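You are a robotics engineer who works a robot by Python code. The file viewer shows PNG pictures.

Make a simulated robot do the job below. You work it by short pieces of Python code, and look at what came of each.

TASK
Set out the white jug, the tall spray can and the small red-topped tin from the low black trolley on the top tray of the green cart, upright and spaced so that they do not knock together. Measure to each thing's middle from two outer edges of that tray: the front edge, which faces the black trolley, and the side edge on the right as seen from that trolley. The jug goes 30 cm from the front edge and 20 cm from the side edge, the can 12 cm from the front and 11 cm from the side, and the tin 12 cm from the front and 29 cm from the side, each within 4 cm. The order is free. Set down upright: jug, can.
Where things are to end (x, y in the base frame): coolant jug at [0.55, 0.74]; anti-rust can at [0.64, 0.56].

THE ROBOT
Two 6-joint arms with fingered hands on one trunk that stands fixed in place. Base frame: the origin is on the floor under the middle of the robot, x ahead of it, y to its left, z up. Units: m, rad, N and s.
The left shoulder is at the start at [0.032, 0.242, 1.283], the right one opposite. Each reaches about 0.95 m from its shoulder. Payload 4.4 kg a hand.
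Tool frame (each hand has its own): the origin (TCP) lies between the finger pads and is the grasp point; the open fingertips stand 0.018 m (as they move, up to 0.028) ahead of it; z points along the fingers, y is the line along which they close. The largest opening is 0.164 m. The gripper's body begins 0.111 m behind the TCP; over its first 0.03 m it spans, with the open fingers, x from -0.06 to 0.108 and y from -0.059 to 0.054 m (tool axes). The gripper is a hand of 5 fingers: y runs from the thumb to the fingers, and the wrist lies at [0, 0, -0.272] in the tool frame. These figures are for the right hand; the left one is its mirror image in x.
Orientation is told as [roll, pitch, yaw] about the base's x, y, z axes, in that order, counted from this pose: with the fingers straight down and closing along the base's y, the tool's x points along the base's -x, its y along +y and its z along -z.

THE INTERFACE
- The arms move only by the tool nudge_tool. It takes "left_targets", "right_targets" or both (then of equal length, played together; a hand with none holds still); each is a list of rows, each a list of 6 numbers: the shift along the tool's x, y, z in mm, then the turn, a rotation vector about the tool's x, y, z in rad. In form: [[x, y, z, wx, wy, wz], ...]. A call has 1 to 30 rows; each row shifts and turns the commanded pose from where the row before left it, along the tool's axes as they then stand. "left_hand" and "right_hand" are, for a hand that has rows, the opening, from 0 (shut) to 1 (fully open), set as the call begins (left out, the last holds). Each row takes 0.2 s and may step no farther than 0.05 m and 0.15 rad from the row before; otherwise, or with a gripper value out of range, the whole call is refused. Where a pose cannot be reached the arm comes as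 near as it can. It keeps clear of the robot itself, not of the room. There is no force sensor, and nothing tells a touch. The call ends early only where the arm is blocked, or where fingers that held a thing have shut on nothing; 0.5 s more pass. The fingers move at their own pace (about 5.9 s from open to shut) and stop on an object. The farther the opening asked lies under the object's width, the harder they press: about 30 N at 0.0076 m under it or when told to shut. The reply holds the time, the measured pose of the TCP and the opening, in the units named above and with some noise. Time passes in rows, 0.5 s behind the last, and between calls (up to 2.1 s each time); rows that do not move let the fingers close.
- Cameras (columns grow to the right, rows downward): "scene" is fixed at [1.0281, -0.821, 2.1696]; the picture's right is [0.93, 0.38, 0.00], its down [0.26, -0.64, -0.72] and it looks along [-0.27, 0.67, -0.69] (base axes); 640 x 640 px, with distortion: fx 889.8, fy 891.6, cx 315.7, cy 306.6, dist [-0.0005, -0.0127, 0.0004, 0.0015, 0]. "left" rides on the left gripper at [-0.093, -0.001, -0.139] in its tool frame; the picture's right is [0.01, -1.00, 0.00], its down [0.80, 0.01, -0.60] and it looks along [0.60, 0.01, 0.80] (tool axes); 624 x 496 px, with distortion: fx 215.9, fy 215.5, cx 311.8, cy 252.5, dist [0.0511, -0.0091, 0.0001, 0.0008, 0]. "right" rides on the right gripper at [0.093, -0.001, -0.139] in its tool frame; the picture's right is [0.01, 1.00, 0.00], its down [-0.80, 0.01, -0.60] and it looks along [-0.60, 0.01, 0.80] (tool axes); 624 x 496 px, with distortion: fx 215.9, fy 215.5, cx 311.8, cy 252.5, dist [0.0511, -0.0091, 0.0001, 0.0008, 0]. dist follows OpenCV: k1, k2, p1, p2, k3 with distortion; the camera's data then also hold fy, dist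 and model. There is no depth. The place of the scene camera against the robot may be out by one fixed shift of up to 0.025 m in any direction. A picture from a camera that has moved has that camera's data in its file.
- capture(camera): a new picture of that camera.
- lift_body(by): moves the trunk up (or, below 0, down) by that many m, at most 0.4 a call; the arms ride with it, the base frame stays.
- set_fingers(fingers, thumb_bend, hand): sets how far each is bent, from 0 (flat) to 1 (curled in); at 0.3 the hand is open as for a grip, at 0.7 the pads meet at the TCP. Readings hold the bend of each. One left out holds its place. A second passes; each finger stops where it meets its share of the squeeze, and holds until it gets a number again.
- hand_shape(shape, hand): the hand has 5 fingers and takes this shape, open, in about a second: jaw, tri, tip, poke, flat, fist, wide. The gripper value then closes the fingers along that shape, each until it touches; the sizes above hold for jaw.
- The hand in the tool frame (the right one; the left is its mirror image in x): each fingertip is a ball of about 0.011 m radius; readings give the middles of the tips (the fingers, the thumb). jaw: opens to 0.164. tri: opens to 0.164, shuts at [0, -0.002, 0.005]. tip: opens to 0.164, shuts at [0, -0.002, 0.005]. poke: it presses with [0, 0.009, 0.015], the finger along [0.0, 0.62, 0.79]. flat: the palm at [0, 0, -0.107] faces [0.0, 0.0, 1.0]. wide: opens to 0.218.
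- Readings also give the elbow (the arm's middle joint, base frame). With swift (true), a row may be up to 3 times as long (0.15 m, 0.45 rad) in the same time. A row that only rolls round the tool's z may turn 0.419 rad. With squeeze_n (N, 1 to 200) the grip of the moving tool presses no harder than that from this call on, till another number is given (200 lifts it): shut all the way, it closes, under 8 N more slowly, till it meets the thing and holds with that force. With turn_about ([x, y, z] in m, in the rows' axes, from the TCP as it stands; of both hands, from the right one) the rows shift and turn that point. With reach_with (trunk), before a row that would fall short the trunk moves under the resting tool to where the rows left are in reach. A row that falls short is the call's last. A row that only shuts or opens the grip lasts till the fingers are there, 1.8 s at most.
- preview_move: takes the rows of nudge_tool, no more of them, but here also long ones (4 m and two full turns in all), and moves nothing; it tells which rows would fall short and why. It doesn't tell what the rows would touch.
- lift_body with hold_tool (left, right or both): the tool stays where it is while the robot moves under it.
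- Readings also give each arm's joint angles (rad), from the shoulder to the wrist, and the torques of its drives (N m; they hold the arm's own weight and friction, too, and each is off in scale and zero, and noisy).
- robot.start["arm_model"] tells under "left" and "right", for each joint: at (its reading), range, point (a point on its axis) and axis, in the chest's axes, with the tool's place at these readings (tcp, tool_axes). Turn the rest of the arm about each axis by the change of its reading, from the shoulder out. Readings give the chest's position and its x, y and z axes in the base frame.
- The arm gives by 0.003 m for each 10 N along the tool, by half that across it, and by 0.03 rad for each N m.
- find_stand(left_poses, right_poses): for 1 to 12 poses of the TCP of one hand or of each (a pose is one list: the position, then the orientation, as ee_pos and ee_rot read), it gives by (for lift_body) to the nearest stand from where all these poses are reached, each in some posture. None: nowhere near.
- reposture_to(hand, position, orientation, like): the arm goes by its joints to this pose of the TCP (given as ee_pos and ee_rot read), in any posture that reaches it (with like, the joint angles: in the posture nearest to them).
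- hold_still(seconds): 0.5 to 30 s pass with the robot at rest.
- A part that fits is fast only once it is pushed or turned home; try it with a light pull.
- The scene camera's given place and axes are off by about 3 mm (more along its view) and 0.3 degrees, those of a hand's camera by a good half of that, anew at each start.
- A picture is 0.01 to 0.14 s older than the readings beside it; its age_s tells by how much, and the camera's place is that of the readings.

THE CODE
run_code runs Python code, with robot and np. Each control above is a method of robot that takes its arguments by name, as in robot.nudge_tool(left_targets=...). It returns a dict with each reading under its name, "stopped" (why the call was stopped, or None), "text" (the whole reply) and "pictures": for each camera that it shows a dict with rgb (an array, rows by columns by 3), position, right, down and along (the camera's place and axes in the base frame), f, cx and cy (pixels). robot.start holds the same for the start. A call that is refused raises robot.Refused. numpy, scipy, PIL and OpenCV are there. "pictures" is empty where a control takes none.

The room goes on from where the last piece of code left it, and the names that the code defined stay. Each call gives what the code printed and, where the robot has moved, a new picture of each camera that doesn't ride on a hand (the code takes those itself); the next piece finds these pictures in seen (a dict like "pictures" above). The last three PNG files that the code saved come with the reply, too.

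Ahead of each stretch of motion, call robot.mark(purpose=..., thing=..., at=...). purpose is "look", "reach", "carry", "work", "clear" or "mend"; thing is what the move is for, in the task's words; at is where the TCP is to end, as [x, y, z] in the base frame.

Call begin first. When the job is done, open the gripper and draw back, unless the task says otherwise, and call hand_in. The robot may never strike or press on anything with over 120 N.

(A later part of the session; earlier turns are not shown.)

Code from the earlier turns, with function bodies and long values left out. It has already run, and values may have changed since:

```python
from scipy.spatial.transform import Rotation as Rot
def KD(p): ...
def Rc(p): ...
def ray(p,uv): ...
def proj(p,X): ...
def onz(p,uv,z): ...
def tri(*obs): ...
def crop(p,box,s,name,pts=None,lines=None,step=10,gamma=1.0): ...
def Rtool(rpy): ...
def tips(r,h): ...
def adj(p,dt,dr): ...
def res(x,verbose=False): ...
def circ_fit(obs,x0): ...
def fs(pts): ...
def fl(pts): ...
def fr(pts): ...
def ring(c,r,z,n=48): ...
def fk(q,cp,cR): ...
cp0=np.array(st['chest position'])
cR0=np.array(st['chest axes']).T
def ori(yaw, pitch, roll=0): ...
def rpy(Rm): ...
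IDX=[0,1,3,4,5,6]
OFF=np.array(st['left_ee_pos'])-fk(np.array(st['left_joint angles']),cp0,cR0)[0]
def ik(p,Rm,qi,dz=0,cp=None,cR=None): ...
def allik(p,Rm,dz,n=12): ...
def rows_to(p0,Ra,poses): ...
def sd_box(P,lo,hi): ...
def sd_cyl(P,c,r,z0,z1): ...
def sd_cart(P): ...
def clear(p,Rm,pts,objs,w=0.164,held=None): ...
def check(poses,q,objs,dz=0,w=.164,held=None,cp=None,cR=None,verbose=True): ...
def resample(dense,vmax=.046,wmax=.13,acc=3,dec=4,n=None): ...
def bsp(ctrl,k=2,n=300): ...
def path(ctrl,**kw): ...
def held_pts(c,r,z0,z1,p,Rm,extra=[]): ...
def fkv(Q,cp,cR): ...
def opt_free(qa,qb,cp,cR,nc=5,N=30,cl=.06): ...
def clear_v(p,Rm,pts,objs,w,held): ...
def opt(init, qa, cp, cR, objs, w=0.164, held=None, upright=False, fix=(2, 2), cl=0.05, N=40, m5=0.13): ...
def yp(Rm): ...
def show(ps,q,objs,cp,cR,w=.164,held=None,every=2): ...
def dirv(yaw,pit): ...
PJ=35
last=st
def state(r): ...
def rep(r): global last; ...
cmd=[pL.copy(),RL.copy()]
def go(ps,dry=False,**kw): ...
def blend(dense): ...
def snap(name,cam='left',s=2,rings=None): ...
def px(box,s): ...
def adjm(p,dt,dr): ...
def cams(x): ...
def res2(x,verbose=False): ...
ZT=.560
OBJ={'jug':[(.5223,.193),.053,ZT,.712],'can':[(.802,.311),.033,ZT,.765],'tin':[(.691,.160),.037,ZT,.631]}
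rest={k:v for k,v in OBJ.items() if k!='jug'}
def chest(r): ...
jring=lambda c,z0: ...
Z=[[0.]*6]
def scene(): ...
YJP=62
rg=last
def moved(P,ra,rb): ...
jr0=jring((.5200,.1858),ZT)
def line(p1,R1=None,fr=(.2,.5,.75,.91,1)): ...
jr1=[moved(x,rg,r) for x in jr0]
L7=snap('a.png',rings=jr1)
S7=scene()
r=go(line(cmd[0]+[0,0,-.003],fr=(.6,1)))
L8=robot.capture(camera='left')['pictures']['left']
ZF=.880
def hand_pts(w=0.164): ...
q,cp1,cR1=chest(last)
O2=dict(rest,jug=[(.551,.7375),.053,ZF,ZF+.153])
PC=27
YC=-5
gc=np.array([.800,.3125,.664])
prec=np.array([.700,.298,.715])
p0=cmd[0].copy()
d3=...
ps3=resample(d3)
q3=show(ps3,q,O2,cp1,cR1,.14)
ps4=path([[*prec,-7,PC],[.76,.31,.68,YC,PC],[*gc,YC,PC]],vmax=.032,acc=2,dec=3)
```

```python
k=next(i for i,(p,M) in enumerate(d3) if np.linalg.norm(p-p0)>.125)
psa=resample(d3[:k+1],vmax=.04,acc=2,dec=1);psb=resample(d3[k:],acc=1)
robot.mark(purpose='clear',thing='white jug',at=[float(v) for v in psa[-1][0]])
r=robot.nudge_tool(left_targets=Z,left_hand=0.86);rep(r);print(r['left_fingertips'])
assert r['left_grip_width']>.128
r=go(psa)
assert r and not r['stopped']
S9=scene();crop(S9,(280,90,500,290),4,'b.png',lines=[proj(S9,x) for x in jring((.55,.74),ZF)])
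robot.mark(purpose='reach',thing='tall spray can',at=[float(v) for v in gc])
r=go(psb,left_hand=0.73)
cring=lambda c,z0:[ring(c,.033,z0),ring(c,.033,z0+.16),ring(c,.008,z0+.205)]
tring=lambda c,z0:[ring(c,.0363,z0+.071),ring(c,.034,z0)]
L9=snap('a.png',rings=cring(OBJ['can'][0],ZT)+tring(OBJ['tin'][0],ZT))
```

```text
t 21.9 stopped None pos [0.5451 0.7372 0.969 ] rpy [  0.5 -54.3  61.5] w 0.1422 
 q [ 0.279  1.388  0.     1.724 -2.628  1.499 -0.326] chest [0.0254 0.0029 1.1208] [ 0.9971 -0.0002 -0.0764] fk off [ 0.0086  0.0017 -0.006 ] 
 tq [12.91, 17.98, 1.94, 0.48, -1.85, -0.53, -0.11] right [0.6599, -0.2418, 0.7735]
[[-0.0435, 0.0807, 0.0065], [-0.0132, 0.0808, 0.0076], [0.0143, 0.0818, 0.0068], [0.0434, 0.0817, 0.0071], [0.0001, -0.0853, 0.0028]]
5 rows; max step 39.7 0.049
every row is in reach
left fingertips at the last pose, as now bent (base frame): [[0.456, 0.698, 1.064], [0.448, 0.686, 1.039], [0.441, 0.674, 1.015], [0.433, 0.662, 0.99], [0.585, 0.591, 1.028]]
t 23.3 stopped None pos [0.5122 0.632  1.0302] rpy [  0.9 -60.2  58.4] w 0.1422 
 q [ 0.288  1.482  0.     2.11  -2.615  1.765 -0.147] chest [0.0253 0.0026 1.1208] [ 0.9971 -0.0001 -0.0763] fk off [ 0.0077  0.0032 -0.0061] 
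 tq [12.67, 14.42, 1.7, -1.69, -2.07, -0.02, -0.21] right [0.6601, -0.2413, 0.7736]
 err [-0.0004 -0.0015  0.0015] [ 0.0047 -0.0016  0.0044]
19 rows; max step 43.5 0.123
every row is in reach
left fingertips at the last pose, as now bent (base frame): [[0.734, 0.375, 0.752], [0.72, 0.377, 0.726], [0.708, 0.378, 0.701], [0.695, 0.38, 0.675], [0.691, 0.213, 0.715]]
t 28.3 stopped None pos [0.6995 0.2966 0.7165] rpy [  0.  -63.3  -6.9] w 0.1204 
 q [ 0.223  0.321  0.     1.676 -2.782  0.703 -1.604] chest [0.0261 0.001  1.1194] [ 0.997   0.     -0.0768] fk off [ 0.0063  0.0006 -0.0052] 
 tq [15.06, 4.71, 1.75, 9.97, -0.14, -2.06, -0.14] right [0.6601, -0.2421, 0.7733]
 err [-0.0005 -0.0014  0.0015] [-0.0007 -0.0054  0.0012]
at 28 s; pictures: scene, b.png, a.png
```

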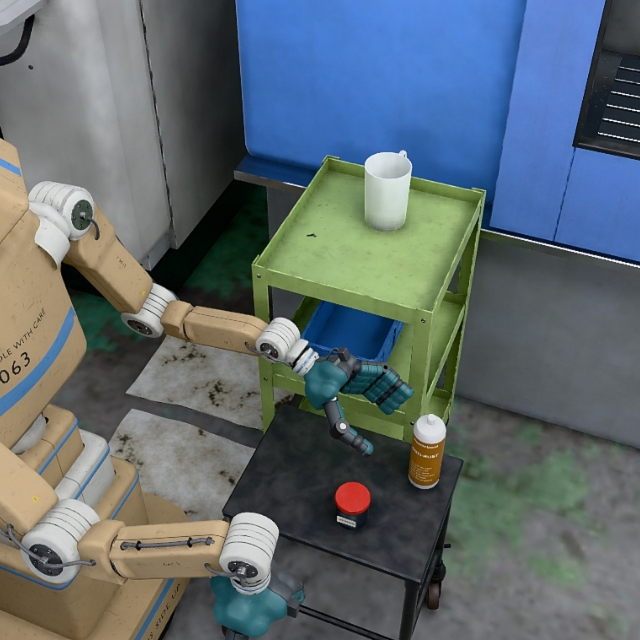

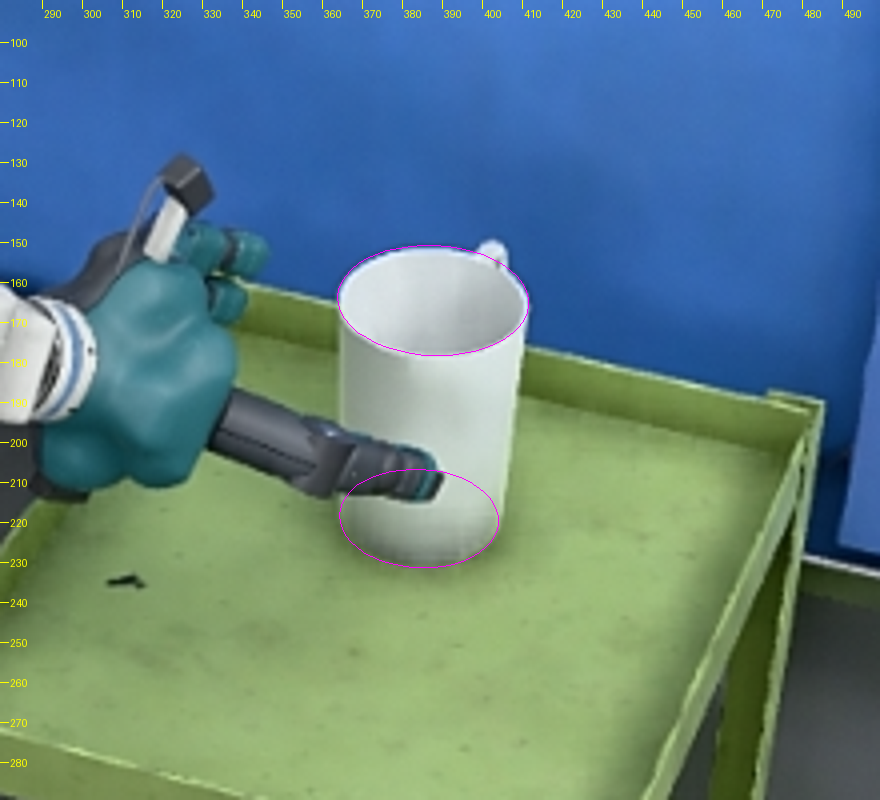

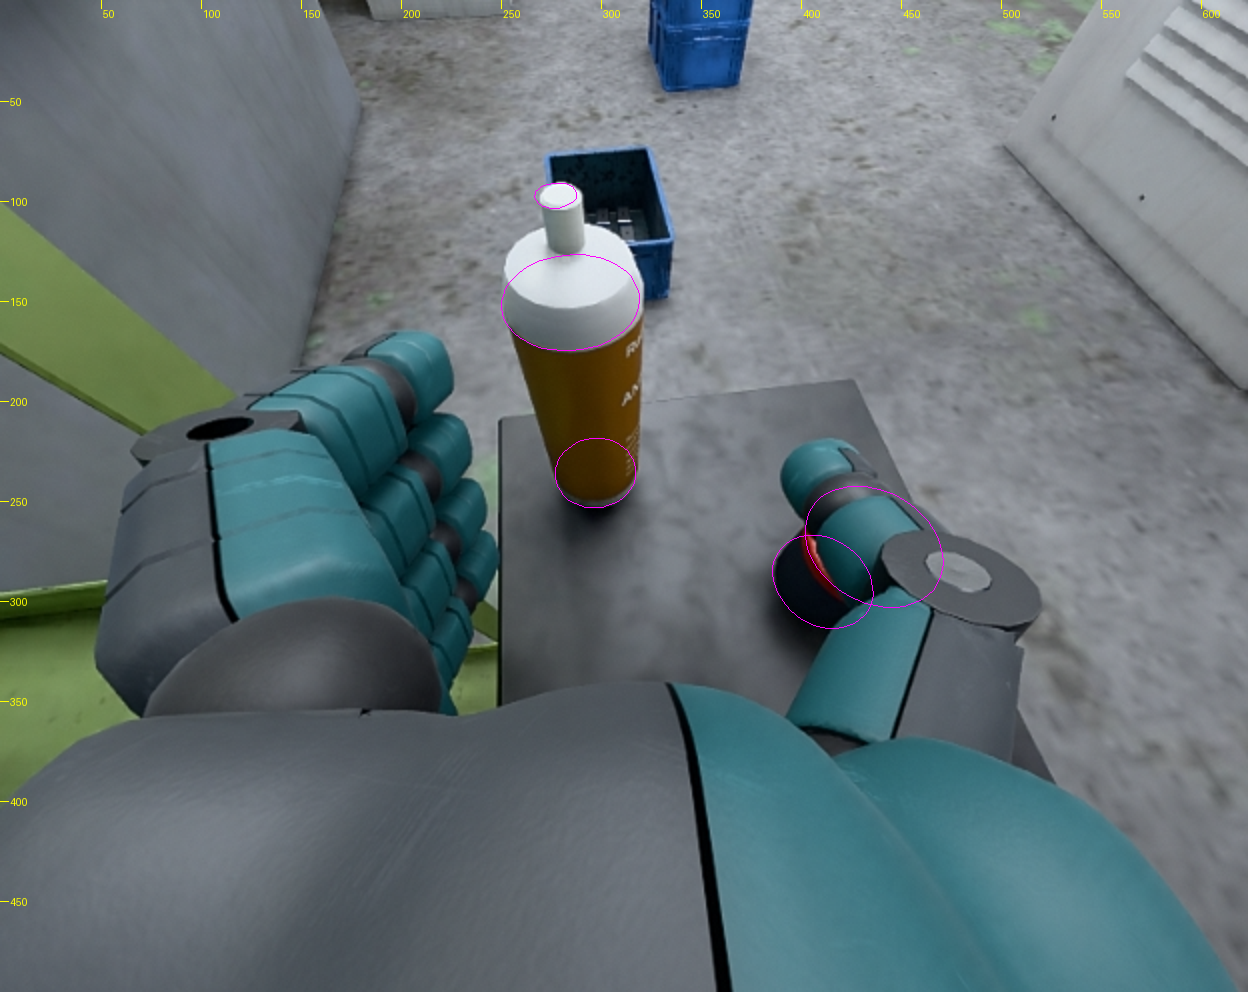

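```python
OBJ['can'][0]=(.802,.310)
gc=np.array([.800,.313,.664])
ps4=path([[*cmd[0],-7,PC],[.76,.311,.68,YC,PC],[*gc,YC,PC]],vmax=.032,acc=2,dec=3)
r=go(ps4,left_hand=0.63)
L10=snap('a.png',rings=cring(OBJ['can'][0],ZT))
S10=scene();crop(S10,(300,340,500,540),5,'b.png',lines=[proj(S10,x) for x in cring(OBJ['can'][0],ZT)])
```

```text
7 rows; max step 27.2 0.011
every row is in reach
left fingertips at the last pose, as now bent (base frame): [[0.83, 0.382, 0.701], [0.817, 0.383, 0.675], [0.804, 0.384, 0.65], [0.791, 0.385, 0.624], [0.794, 0.239, 0.664]]
t 30.1 stopped None pos [0.8    0.3128 0.6649] rpy [ -0.3 -63.1  -4.9] w 0.1045 
 q [ 0.503  0.305  0.     1.127 -2.683  0.456 -1.742] chest [0.0279 0.0005 1.12  ] [ 0.997   0.     -0.0775] fk off [ 0.0046  0.0019 -0.0071] 
 tq [20.21, 5.86, 1.79, 10.2, -0.1, -2.05, -0.09] right [0.6598, -0.2422, 0.7733]
 err [ 0.     -0.0002  0.0009] [-0.0025 -0.0022 -0.0032]
at 30 s; pictures: scene, a.png, b.png
```

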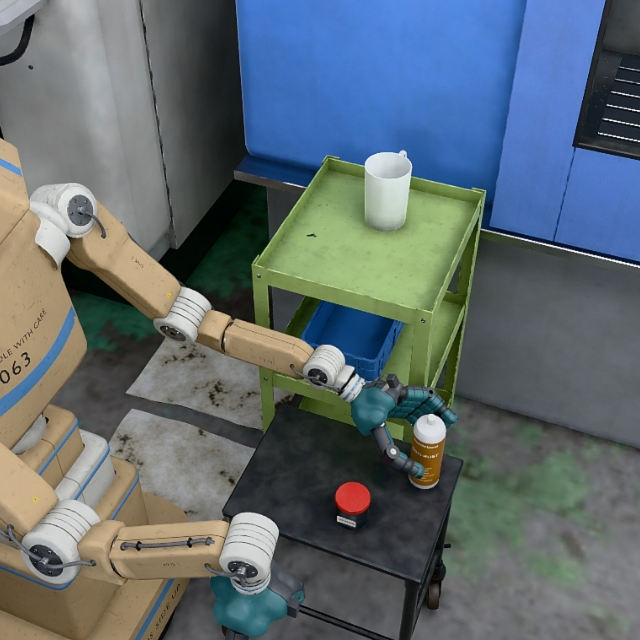

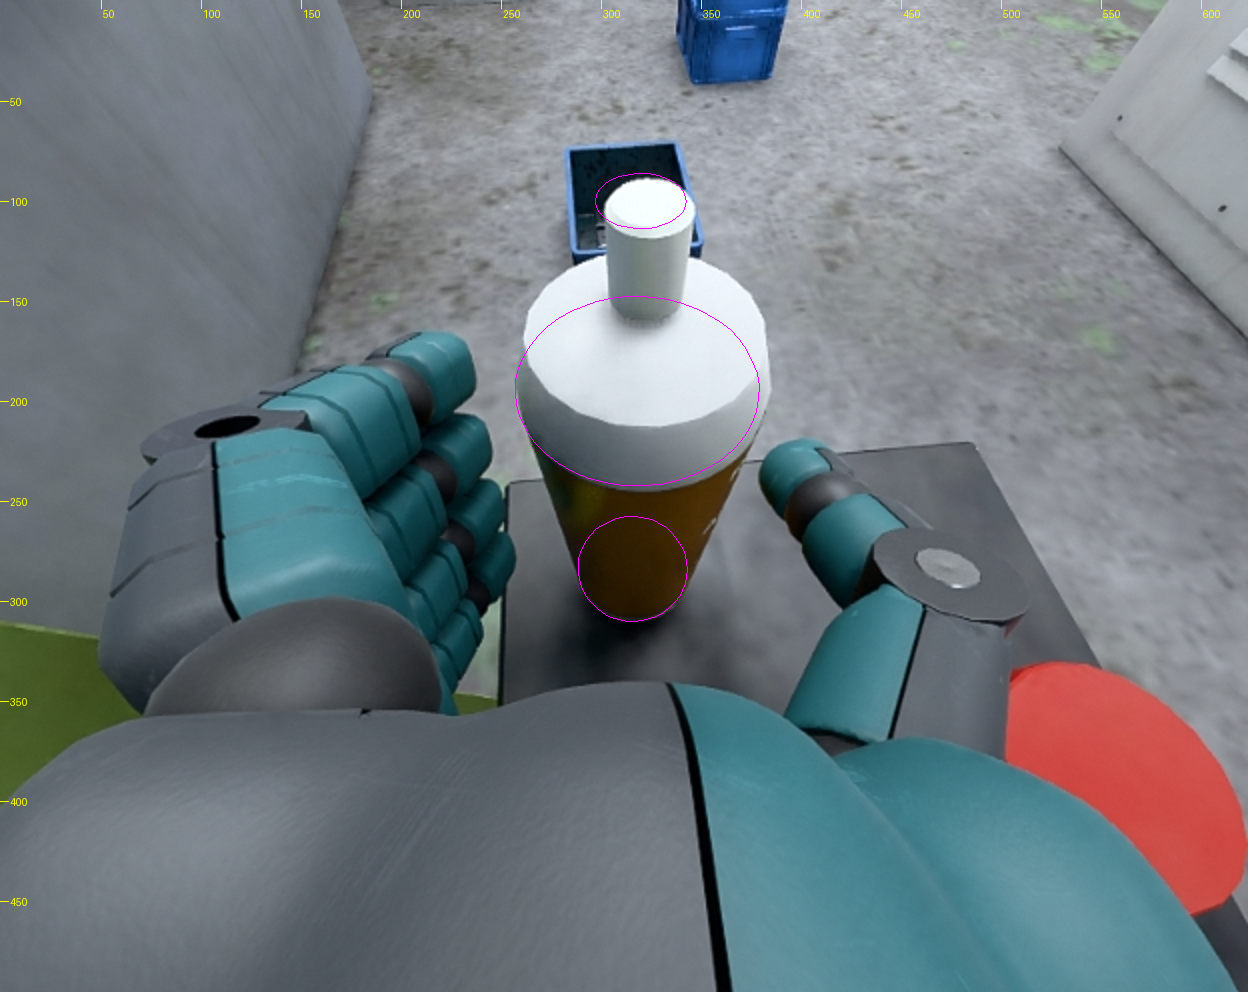

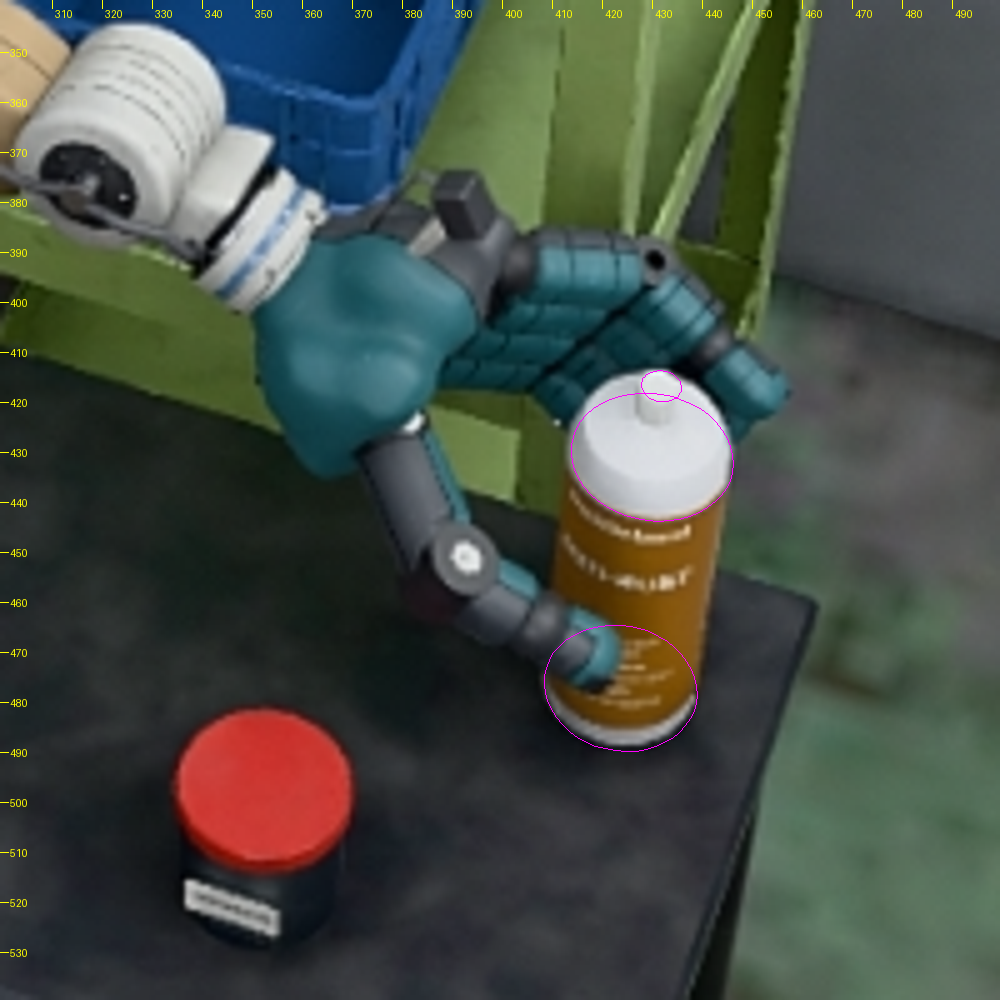

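```python
r=robot.nudge_tool(left_targets=Z,left_hand=0.0,squeeze_n=30);rep(r);print(r['left_fingertips'],r['left_bend'])
L11=snap('a.png',rings=cring(OBJ['can'][0],ZT))
S11=scene();crop(S11,(300,340,500,540),5,'b.png',lines=[proj(S11,x) for x in cring(OBJ['can'][0],ZT)])
q,cp1,cR1=chest(last)
O3={k:v for k,v in O2.items() if k!='can'}
YCP=22
hc=held_pts(*OBJ['can'],gc,ori(YC,PC));pc=np.array([.637,.563,gc[2]+ZF-ZT])
d4=opt([[*gc,YC,PC],[*(gc+[0,-.003,.06]),YC,PC],[.76,.29,.84,-8,PC],[.69,.28,1.0,-10,PC],[.64,.38,1.10,0,PC],[*(pc+[0,0,.08]),YCP,PC],[*(pc+[0,0,.02]),YCP,PC]],q,cp1,cR1,O3,.066,hc,True)
ps5=resample(d4,vmax=.044,acc=4)
q5=show(ps5,q,O3,cp1,cR1,.066,hc)
show(path([[*pc,YCP,PC],[*(pc-.06*dirv(YCP,30)),YCP,PC+3],[.55,.46,1.05,20,35]]),q5,dict(O3,can=[(.64,.56),.033,ZF,ZF+.205]),cp1,cR1,.11,every=1)
```

```text
t 34.6 stopped None pos [0.7999 0.3132 0.6646] rpy [  0.1 -63.1  -5.3] w 0.058 
 q [ 0.503  0.305  0.     1.127 -2.69   0.456 -1.74 ] chest [0.028  0.0005 1.12  ] [ 0.997  -0.0001 -0.0776] fk off [ 0.0044  0.0016 -0.0072] 
 tq [20.46, 4.86, 1.79, 10.24, 0.12, -2.32, -0.01] right [0.66, -0.2422, 0.7735]
[[-0.043, 0.0302, 0.0058], [-0.014, 0.0303, 0.0058], [0.0142, 0.0301, 0.0058], [0.043, 0.0306, 0.0061], [-0.0001, -0.0549, 0.0032]] [0.61, 0.5]
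len 0.755 cost 9.2
0 [0.8   0.312 0.67 ] (-5, 27) [ 0.5   0.31  1.15 -2.7   0.48 -1.72] held-trolley 0.006
2 [0.792 0.3   0.707] (-6, 27) [ 0.48  0.32  1.3  -2.73  0.6  -1.67] hand-cart 0.028
4 [0.75  0.268 0.762] (-11, 27) [ 0.39  0.33  1.6  -2.73  0.81 -1.64] arm-cart 0.052
6 [0.695 0.249 0.823] (-13, 27) [ 0.32  0.37  1.91 -2.72  1.02 -1.56] arm-cart 0.053
8 [0.645 0.254 0.893] (-11, 27) [ 0.31  0.48  2.16 -2.72  1.22 -1.37] arm-cart 0.050
10 [0.608 0.281 0.964] (-3, 27) [ 0.38  0.66  2.35 -2.74  1.46 -1.08] arm-cart 0.052
12 [0.601 0.335 1.029] (9, 27) [ 0.54  0.84  2.37 -2.71  1.68 -0.85] arm-cart 0.051
14 [0.612 0.405 1.076] (19, 27) [ 0.63  1.02  2.26 -2.65  1.73 -0.72] held-cart 0.052
16 [0.628 0.488 1.081] (24, 27) [ 0.54  1.27  2.1  -2.53  1.5  -0.63] held-cart 0.057
18 [0.638 0.552 1.045] (23, 27) [ 0.33  1.45  1.98 -2.46  1.15 -0.58] hand-jug 0.057
20 [0.637 0.563 1.009] (22, 27) [ 0.24  1.43  1.96 -2.51  1.06 -0.57] held-cart 0.025
21 [0.637 0.563 1.004] (22, 27) [ 0.23  1.42  1.96 -2.52  1.06 -0.57] held-cart 0.020
{'hand-cart': (0.017, 0), 'hand-trolley': (0.052, 0), 'hand-tin': (0.057, 0), 'hand-jug': (0.039, 21), 'arm-cart': (0.046, 0), 'held-cart': (0.02, 21), 'held-trolley': (0.006, 0), 'held-tin': (0.058, 4)} max dq 0.19
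ERR 3 0.004933438363875229
ERR 4 0.007882992080462323
ERR 5 0.0077437604751771005
ERR 6 0.006877887665687762
ERR 7 0.006469231413083342
0 [0.631 0.561 0.987] (22, 27) [ 0.2   1.41  1.98 -2.55  1.05 -0.55] hand-can 0.018
1 [0.619 0.553 0.996] (22, 28) [ 0.16  1.5   2.02 -2.51  1.04 -0.47] hand-can 0.020
2 [0.601 0.538 1.008] (22, 30) [ 0.09  1.69  2.09 -2.44  0.99 -0.31] hand-can 0.016
3 [0.583 0.511 1.024] (22, 32) [ 0.02  1.93  2.16 -2.35  0.92 -0.12] hand-can 0.007
4 [0.571 0.487 1.035] (21, 33) [ 0.1   1.93  2.22 -2.27  1.01 -0.15] hand-can 0.014
5 [0.562 0.47  1.043] (21, 34) [ 0.16  1.93  2.25 -2.21  1.06 -0.17] hand-can 0.026
6 [0.556 0.46  1.048] (21, 35) [ 0.19  1.93  2.28 -2.18  1.09 -0.18] hand-can 0.035
7 [0.554 0.457 1.049] (21, 35) [ 0.2   1.93  2.28 -2.17  1.1  -0.18] hand-can 0.038
{'hand-cart': (0.049, 0), 'hand-jug': (0.039, 0), 'hand-can': (0.007, 3)} max dq 0.24
at 35 s; pictures: scene, a.png, b.png
```

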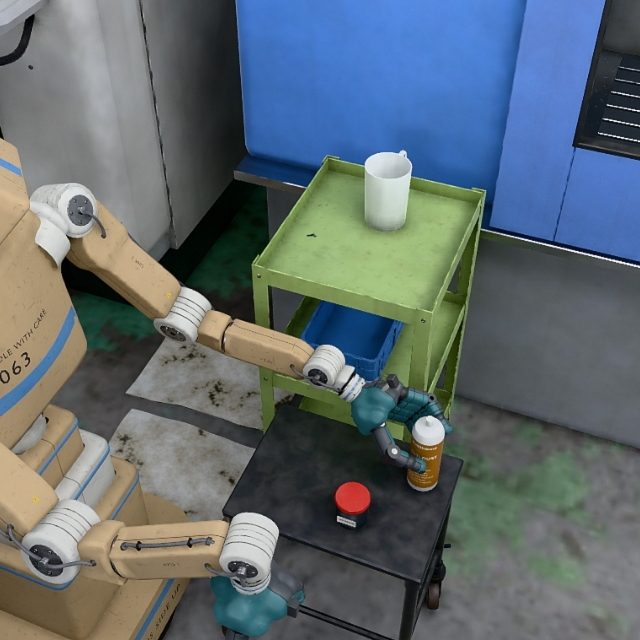

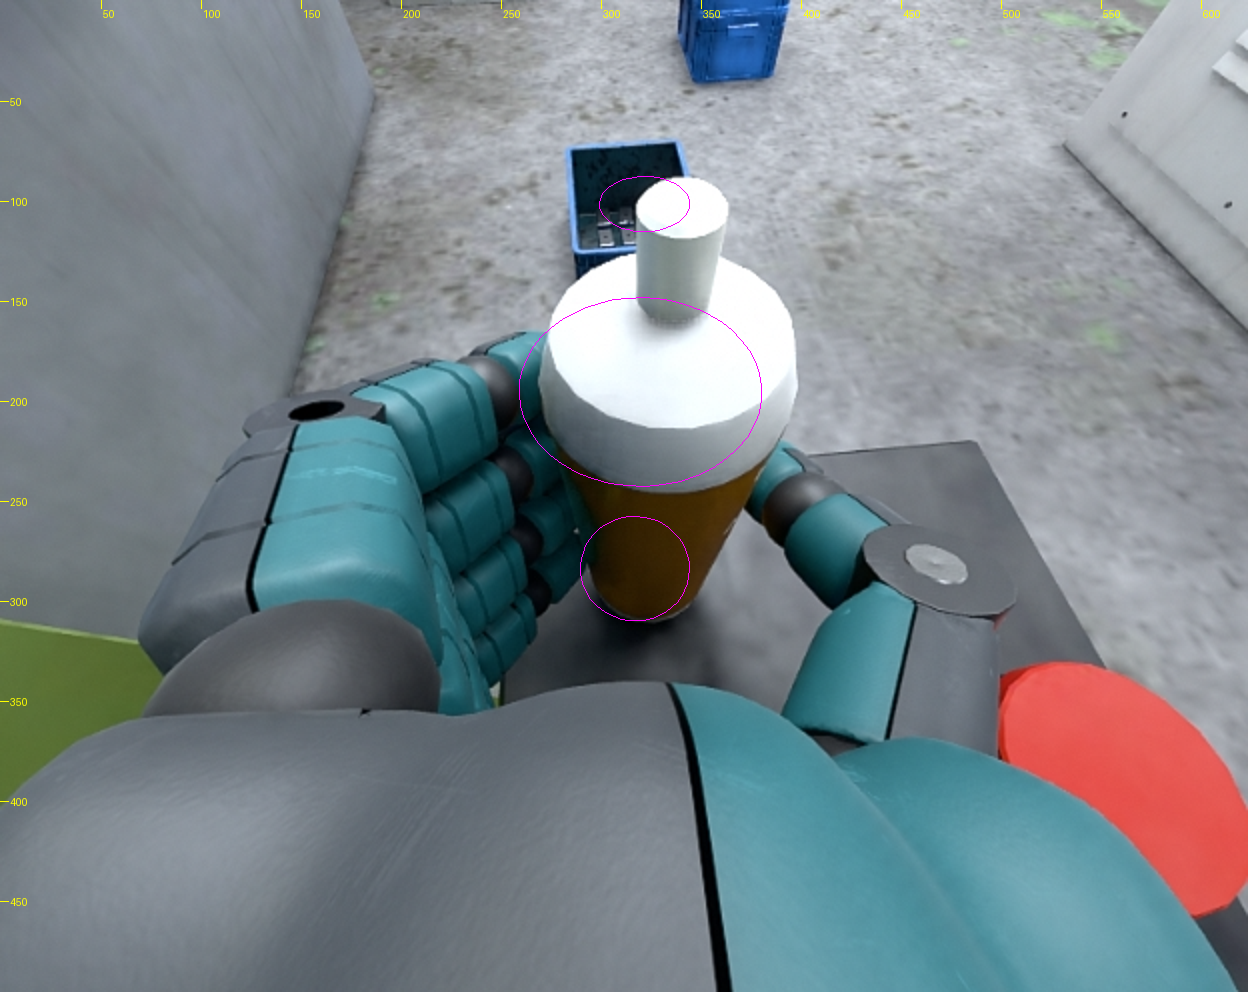

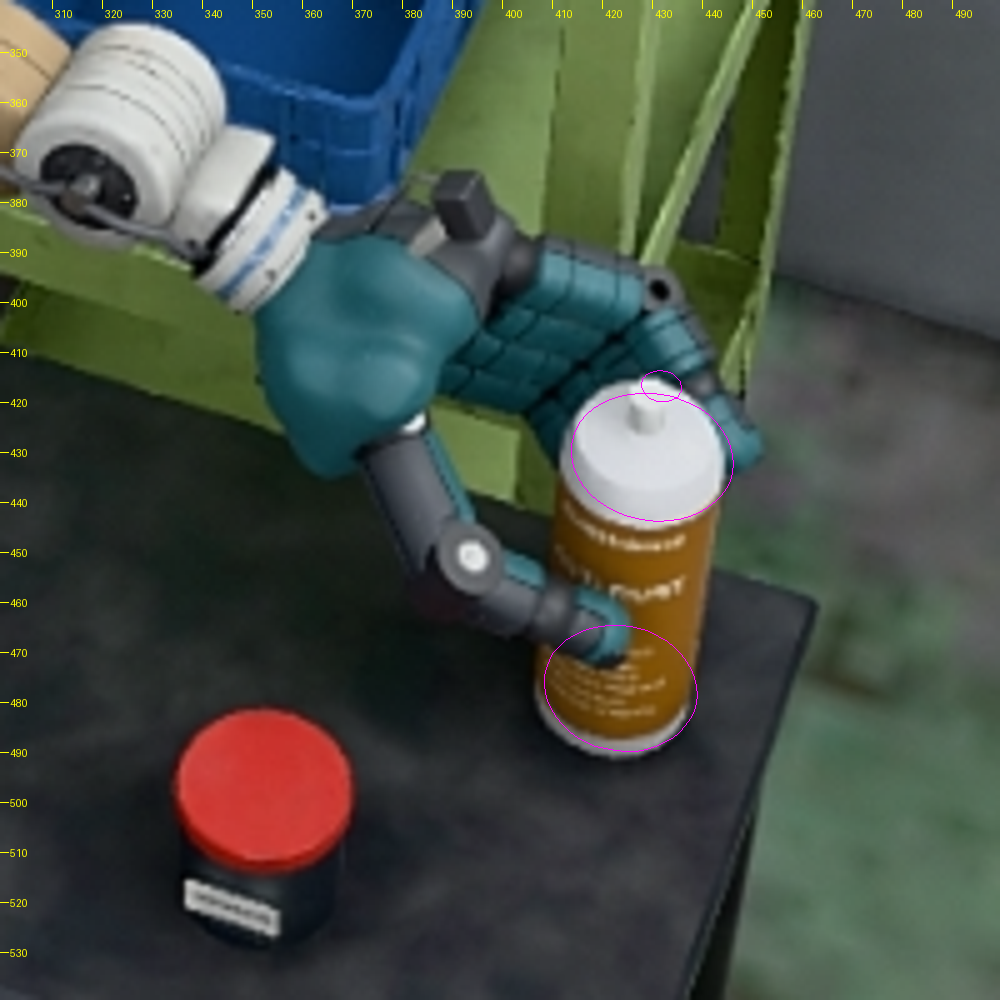

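```python
rgc=last
YCP=32
OBJ['can'][0]=(.8005,.302)
hc=held_pts(*OBJ['can'],gc,ori(YC,PC));pc=np.array([.6325,.5685,gc[2]+ZF-ZT])
d4=opt([[*gc,YC,PC],[*(gc+[0,-.003,.06]),YC,PC],[.76,.29,.84,-8,PC],[.69,.28,1.0,-10,PC],[.64,.38,1.10,5,PC],[*(pc+[0,0,.08]),YCP,PC],[*(pc+[0,0,.02]),YCP,PC]],q,cp1,cR1,O3,.066,hc,True)
ps5=resample(d4,vmax=.044,acc=4)
q5=show(ps5,q,O3,cp1,cR1,.066,hc)
O4=dict(O3,can=[(.64,.56),.033,ZF,ZF+.205])
show(path([[*pc,YCP,PC],[*(pc-.09*dirv(YCP,27)),YCP+2,PC],[.535,.45,1.04,25,30]]),q5,O4,cp1,cR1,.12,every=1)
gt=np.array([.691,.160,.611]);pt=np.array([.46,.56,.931])
O5={k:v for k,v in O4.items() if k!='tin'}
for pit in (55,62,70,76):
    for yaw in (-20,-30,-40,-50):
        qq,e,pts=ik(gt,ori(yaw,pit),[.6,.1,0,1.2,-2.7,1.2,-1.8],0,cp1,cR1);print('pick',pit,yaw,qq[IDX].round(2),'ERR' if e>1e-3 else '')
    for nm,(a,b) in dict(low=(cp1,cR1),high=(cp0+OFF,cR0)).items():
      for yaw in (30,45,60):
        s=''
        for dz in (0,.08):
            qq,e,pts=ik(pt+[0,0,dz],ori(yaw,pit),[.3,1.2,0,1.9,-2.2,1.6,-.5],0,a,b);s+=str(qq[[1,3,4,5]].round(2))+('ERR' if e>1e-3 else '')
        c=clear(pt,ori(yaw,pit),pts,O5,.105)
        print('   place',nm,pit,yaw,s,'%.3f %.3f %.3f'%(c['hand-cart'],c['hand-can'],c['hand-jug']))
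```

```text
len 0.776 cost 10.1
0 [0.8   0.312 0.67 ] (-5, 27) [ 0.5   0.31  1.15 -2.7   0.48 -1.72] held-trolley 0.006
2 [0.791 0.301 0.706] (-6, 27) [ 0.48  0.32  1.3  -2.73  0.6  -1.67] hand-cart 0.027
4 [0.749 0.271 0.758] (-10, 27) [ 0.39  0.33  1.6  -2.73  0.8  -1.64] arm-cart 0.051
6 [0.695 0.247 0.817] (-13, 27) [ 0.32  0.36  1.9  -2.72  1.   -1.58] arm-cart 0.055
8 [0.648 0.242 0.886] (-13, 27) [ 0.31  0.45  2.14 -2.71  1.21 -1.42] arm-cart 0.055
10 [0.61  0.26  0.958] (-7, 27) [ 0.38  0.59  2.34 -2.72  1.45 -1.16] arm-cart 0.054
12 [0.59  0.311 1.018] (5, 27) [ 0.51  0.78  2.42 -2.73  1.69 -0.89] arm-cart 0.049
14 [0.585 0.381 1.061] (19, 27) [ 0.61  0.94  2.37 -2.72  1.84 -0.72] held-cart 0.051
16 [0.596 0.46  1.084] (30, 27) [ 0.63  1.1   2.23 -2.69  1.81 -0.62] held-cart 0.060
18 [0.623 0.535 1.065] (33, 27) [ 0.51  1.25  2.05 -2.64  1.55 -0.58] held-cart 0.061
20 [0.633 0.566 1.022] (32, 27) [ 0.39  1.25  1.98 -2.67  1.38 -0.57] held-cart 0.038
22 [0.632 0.569 1.004] (32, 27) [ 0.36  1.23  1.98 -2.7   1.35 -0.57] held-cart 0.020
{'hand-cart': (0.017, 0), 'hand-trolley': (0.052, 0), 'hand-tin': (0.056, 0), 'hand-jug': (0.044, 22), 'arm-cart': (0.046, 0), 'held-cart': (0.02, 22), 'held-trolley': (0.006, 0), 'held-tin': (0.051, 4)} max dq 0.16
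0 [0.627 0.565 0.987] (32, 27) [ 0.32  1.21  2.01 -2.74  1.35 -0.55] hand-can 0.016
1 [0.613 0.555 0.995] (32, 27) [ 0.3   1.26  2.06 -2.72  1.38 -0.5 ] hand-can 0.017
2 [0.593 0.538 1.007] (32, 27) [ 0.28  1.34  2.15 -2.66  1.42 -0.41] hand-can 0.029
3 [0.568 0.51  1.022] (31, 28) [ 0.25  1.48  2.26 -2.57  1.44 -0.29] hand-can 0.037
4 [0.552 0.485 1.031] (29, 29) [ 0.24  1.59  2.34 -2.49  1.42 -0.2 ] hand-can 0.047
5 [0.542 0.466 1.036] (27, 29) [ 0.24  1.67  2.38 -2.43  1.39 -0.14] hand-can 0.056
6 [0.537 0.454 1.039] (25, 30) [ 0.24  1.71  2.41 -2.4   1.37 -0.11] hand-can 0.063
7 [0.535 0.45  1.04 ] (25, 30) [ 0.24  1.72  2.42 -2.39  1.37 -0.11] hand-can 0.065
{'hand-cart': (0.049, 0), 'hand-jug': (0.046, 0), 'hand-can': (0.016, 0)} max dq 0.13
pick 55 -20 [ 0.49  0.1   1.36 -2.86  1.16 -1.82] ERR
pick 55 -30 [ 0.51  0.14  1.32 -2.74  1.18 -2.  ] 
pick 55 -40 [ 0.55  0.19  1.25 -2.59  1.2  -2.21] 
pick 55 -50 [ 0.61  0.23  1.14 -2.45  1.24 -2.42] 
   place low 55 30 [ 1.93  2.09 -1.91  1.12]ERR[ 1.93  2.   -1.71  1.34]ERR 0.004 0.104 0.064
   place low 55 45 [ 1.93  2.14 -1.95  1.24]ERR[ 1.93  2.06 -1.79  1.44]ERR 0.004 0.084 0.081
   place low 55 60 [ 1.55  2.14 -2.13  1.74][ 1.74  2.09 -1.91  1.73] 0.004 0.069 0.096
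   place high 55 30 [ 1.31  2.07 -2.42  1.17][ 1.93  2.11 -2.15  0.83]ERR 0.004 0.104 0.064
   place high 55 45 [ 1.1   2.07 -2.59  1.5 ][ 1.41  2.13 -2.32  1.48] 0.004 0.084 0.081
   place high 55 60 [ 0.91  2.02 -2.77  1.77][ 1.13  2.09 -2.53  1.86] 0.004 0.069 0.096
pick 62 -20 [ 0.58  0.11  1.28 -2.86  1.28 -1.8 ] ERR
pick 62 -30 [ 0.59  0.13  1.25 -2.8   1.3  -1.97] 
pick 62 -40 [ 0.63  0.17  1.19 -2.68  1.31 -2.16] 
pick 62 -50 [ 0.67  0.2   1.1  -2.58  1.33 -2.36] 
   place low 62 30 [ 1.93  1.98 -1.7   1.14]ERR[ 1.93  1.9  -1.57  1.37]ERR 0.009 0.098 0.062
   place low 62 45 [ 1.93  2.03 -1.77  1.24]ERR[ 1.93  1.96 -1.64  1.45]ERR 0.009 0.085 0.079
   place low 62 60 [ 1.58  2.04 -1.98  1.7 ][ 1.69  1.98 -1.82  1.79] 0.009 0.070 0.095
   place high 62 30 [ 1.31  1.99 -2.25  1.26][ 1.74  2.03 -1.95  1.05] 0.009 0.098 0.062
   place high 62 45 [ 1.14  1.99 -2.42  1.53][ 1.42  2.04 -2.16  1.52] 0.009 0.085 0.079
   place high 62 60 [ 1.    1.96 -2.57  1.76][ 1.2   2.01 -2.34  1.83] 0.009 0.070 0.095
pick 70 -20 [ 0.69  0.12  1.14 -2.86  1.39 -1.78] ERR
pick 70 -30 [ 0.7   0.12  1.13 -2.86  1.4  -1.94] 
pick 70 -40 [ 0.72  0.15  1.08 -2.78  1.41 -2.13] 
pick 70 -50 [ 0.76  0.17  1.01 -2.7   1.42 -2.32] 
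   place low 70 30 [ 1.93  1.88 -1.52  1.2 ]ERR[ 1.93  1.8  -1.44  1.42]ERR 0.015 0.080 0.061
   place low 70 45 [ 1.93  1.92 -1.58  1.26]ERR[ 1.93  1.85 -1.5   1.47]ERR 0.013 0.086 0.078
   place low 70 60 [ 1.56  1.92 -1.85  1.74][ 1.6   1.86 -1.76  1.89] 0.011 0.069 0.094
   place high 70 30 [ 1.26  1.88 -2.13  1.42][ 1.53  1.92 -1.88  1.37] 0.015 0.080 0.061
   place high 70 45 [ 1.16  1.89 -2.26  1.59][ 1.37  1.92 -2.03  1.61] 0.013 0.086 0.078
   place high 70 60 [ 1.06  1.86 -2.37  1.76][ 1.23  1.9  -2.17  1.82] 0.011 0.069 0.094
pick 76 -20 [ 0.79  0.13  0.99 -2.86  1.45 -1.77] ERR
pick 76 -30 [ 0.79  0.13  0.99 -2.86  1.46 -1.94] ERR
pick 76 -40 [ 0.81  0.13  0.97 -2.84  1.46 -2.11] 
pick 76 -50 [ 0.83  0.15  0.91 -2.79  1.46 -2.3 ] 
   place low 76 30 [ 1.93  1.82 -1.41  1.24]ERR[ 1.93  1.74 -1.36  1.47]ERR 0.019 0.068 0.061
   place low 76 45 [ 1.68  1.84 -1.65  1.57][ 1.7   1.77 -1.58  1.75] 0.011 0.080 0.075
   place low 76 60 [ 1.52  1.83 -1.79  1.79][ 1.54  1.76 -1.74  1.97] 0.009 0.064 0.077
   place high 76 30 [ 1.21  1.79 -2.07  1.54][ 1.41  1.82 -1.87  1.56] 0.019 0.068 0.061
   place high 76 45 [ 1.15  1.79 -2.17  1.65][ 1.33  1.82 -1.97  1.7 ] 0.011 0.080 0.075
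   place high 76 60 [ 1.08  1.77 -2.25  1.76][ 1.24  1.81 -2.07  1.84] 0.009 0.064 0.077
at 35 s; pictures: none, as the robot has not moved
```

```python
robot.mark(purpose='carry',thing='tall spray can',at=[float(v) for v in pc])
r=go(ps5)
cr0=cring(OBJ['can'][0],ZT)
cr1=[moved(x,rgc,r) for x in cr0]
print(r['left_fingertips'],[x[:-1].mean(0) for x in cr1])
L12=snap('a.png',rings=cr1)
S12=scene();crop(S12,(280,120,500,320),5,'b.png',lines=[proj(S12,x) for x in cr1])
```

```text
23 rows; max step 41.7 0.123
every row is in reach
left fingertips at the last pose, as now bent (base frame): [[0.635, 0.606, 1.041], [0.624, 0.6, 1.015], [0.614, 0.593, 0.99], [0.602, 0.586, 0.965], [0.661, 0.524, 1.004]]
t 39.5 stopped None pos [0.6309 0.5695 1.0059] rpy [  0.  -62.9  32. ] w 0.0579 
 q [ 0.349  1.241  0.     1.998 -2.704  1.351 -0.553] chest [0.027  0.0038 1.1206] [ 0.997  -0.0002 -0.0769] fk off [ 0.0066  0.0021 -0.0067] 
 tq [16.4, 15.6, 1.91, 2.08, -2.68, -1.64, -0.03] right [0.6599, -0.2417, 0.7735]
 err [-0.0016  0.001   0.0019] [-0.0008  0.0013 -0.0005]
[[-0.0433, 0.0296, 0.0068], [-0.0133, 0.0305, 0.0064], [0.0142, 0.0303, 0.0064], [0.0431, 0.0309, 0.0072], [-0.0001, -0.0549, 0.0032]] [array([0.6379, 0.5607, 0.9013]), array([0.6383, 0.5611, 1.0613]), array([0.6384, 0.5611, 1.1063])]
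at 40 s; pictures: scene, a.png, b.png
```

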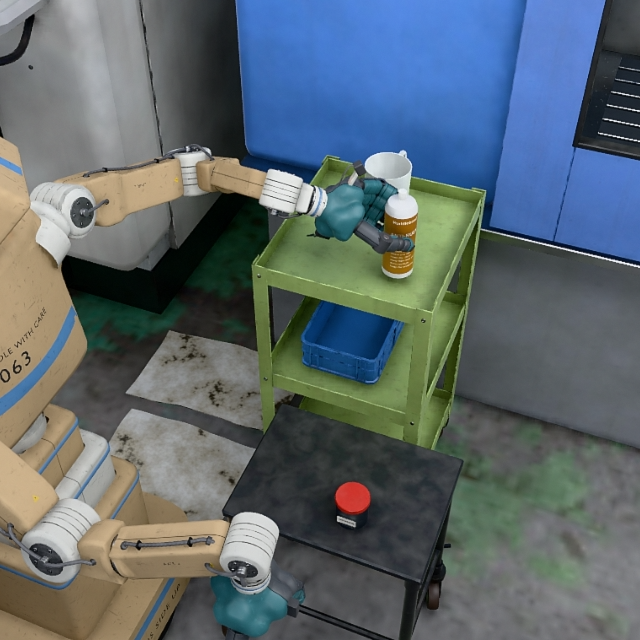

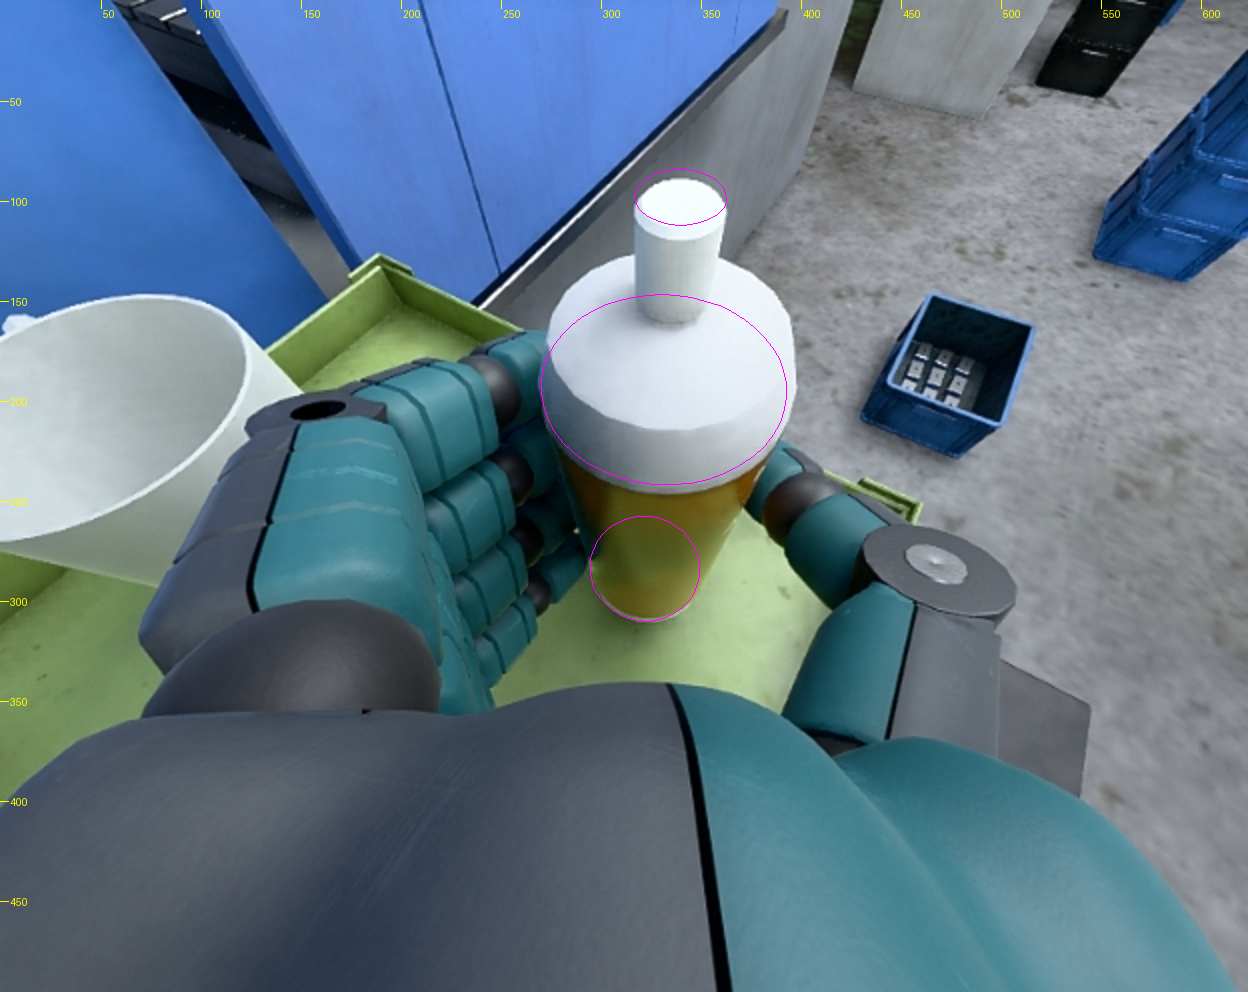

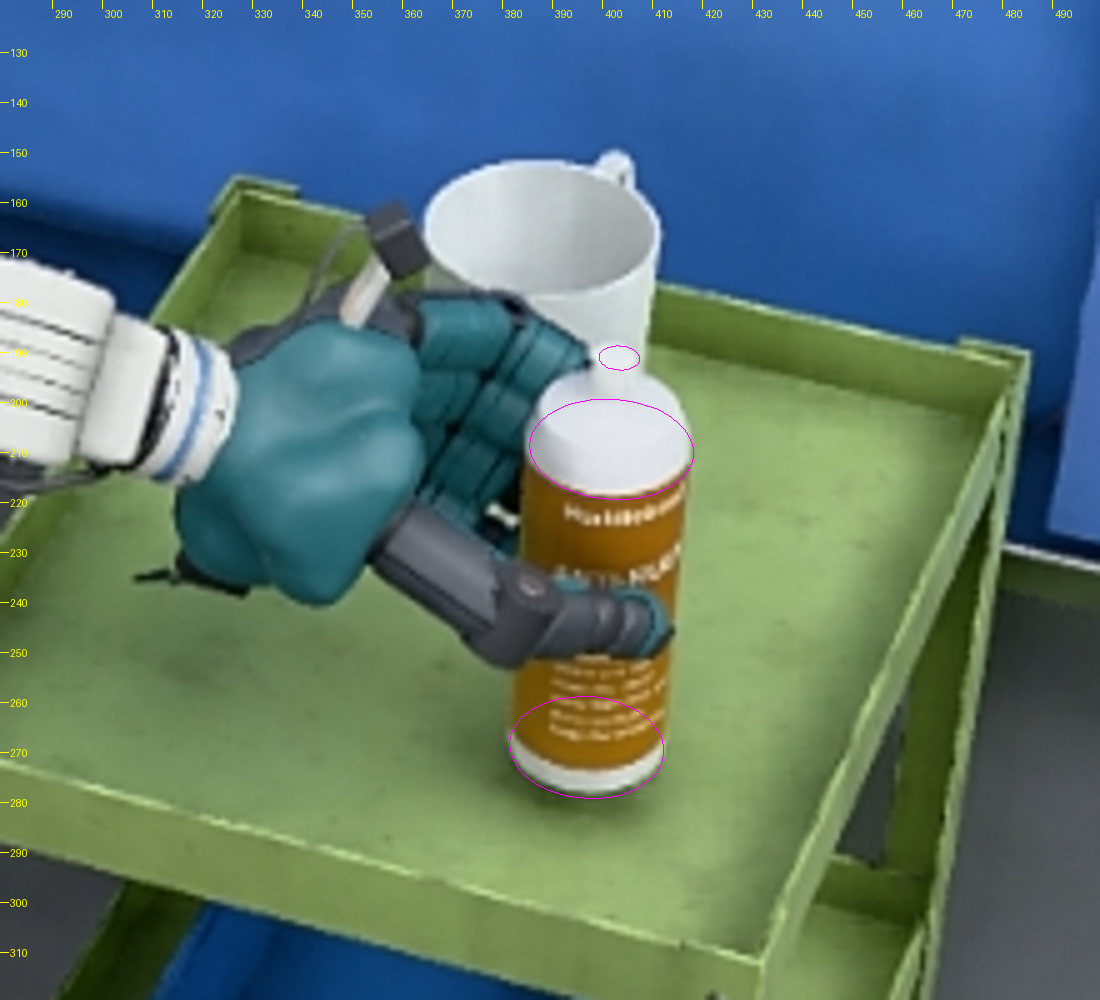

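```python
r=go(line(cmd[0]+[.001,0,-.0235]))
cr1=[moved(x,rgc,r) for x in cr0]
print(r['left_fingertips'],[x[:-1].mean(0) for x in cr1])
L13=snap('a.png',rings=cr1)
```

```text
5 rows; max step 7.1 0.0
every row is in reach
left fingertips at the last pose, as now bent (base frame): [[0.637, 0.607, 1.017], [0.626, 0.6, 0.991], [0.615, 0.593, 0.967], [0.604, 0.586, 0.941], [0.662, 0.524, 0.981]]
t 40.7 stopped None pos [0.6318 0.5674 0.985 ] rpy [  0.4 -63.   31.4] w 0.0579 
 q [ 0.323  1.185  0.     1.995 -2.763  1.335 -0.569] chest [0.0261 0.0022 1.1206] [ 0.9971 -0.0001 -0.0762] fk off [ 0.0069  0.0024 -0.0068] 
 tq [12.85, 12.73, 1.85, 1.1, -1.33, -0.84, -0.01] right [0.6595, -0.2422, 0.7735]
 err [-0.0017 -0.0011  0.0045] [ 0.0029  0.0013 -0.0043]
[[-0.0433, 0.0296, 0.0068], [-0.0133, 0.0305, 0.0064], [0.0142, 0.0303, 0.0064], [0.0431, 0.0309, 0.0072], [-0.0001, -0.0549, 0.0032]] [array([0.6388, 0.559 , 0.8804]), array([0.6392, 0.5587, 1.0404]), array([0.6393, 0.5586, 1.0854])]
at 41 s; pictures: scene, a.png
```

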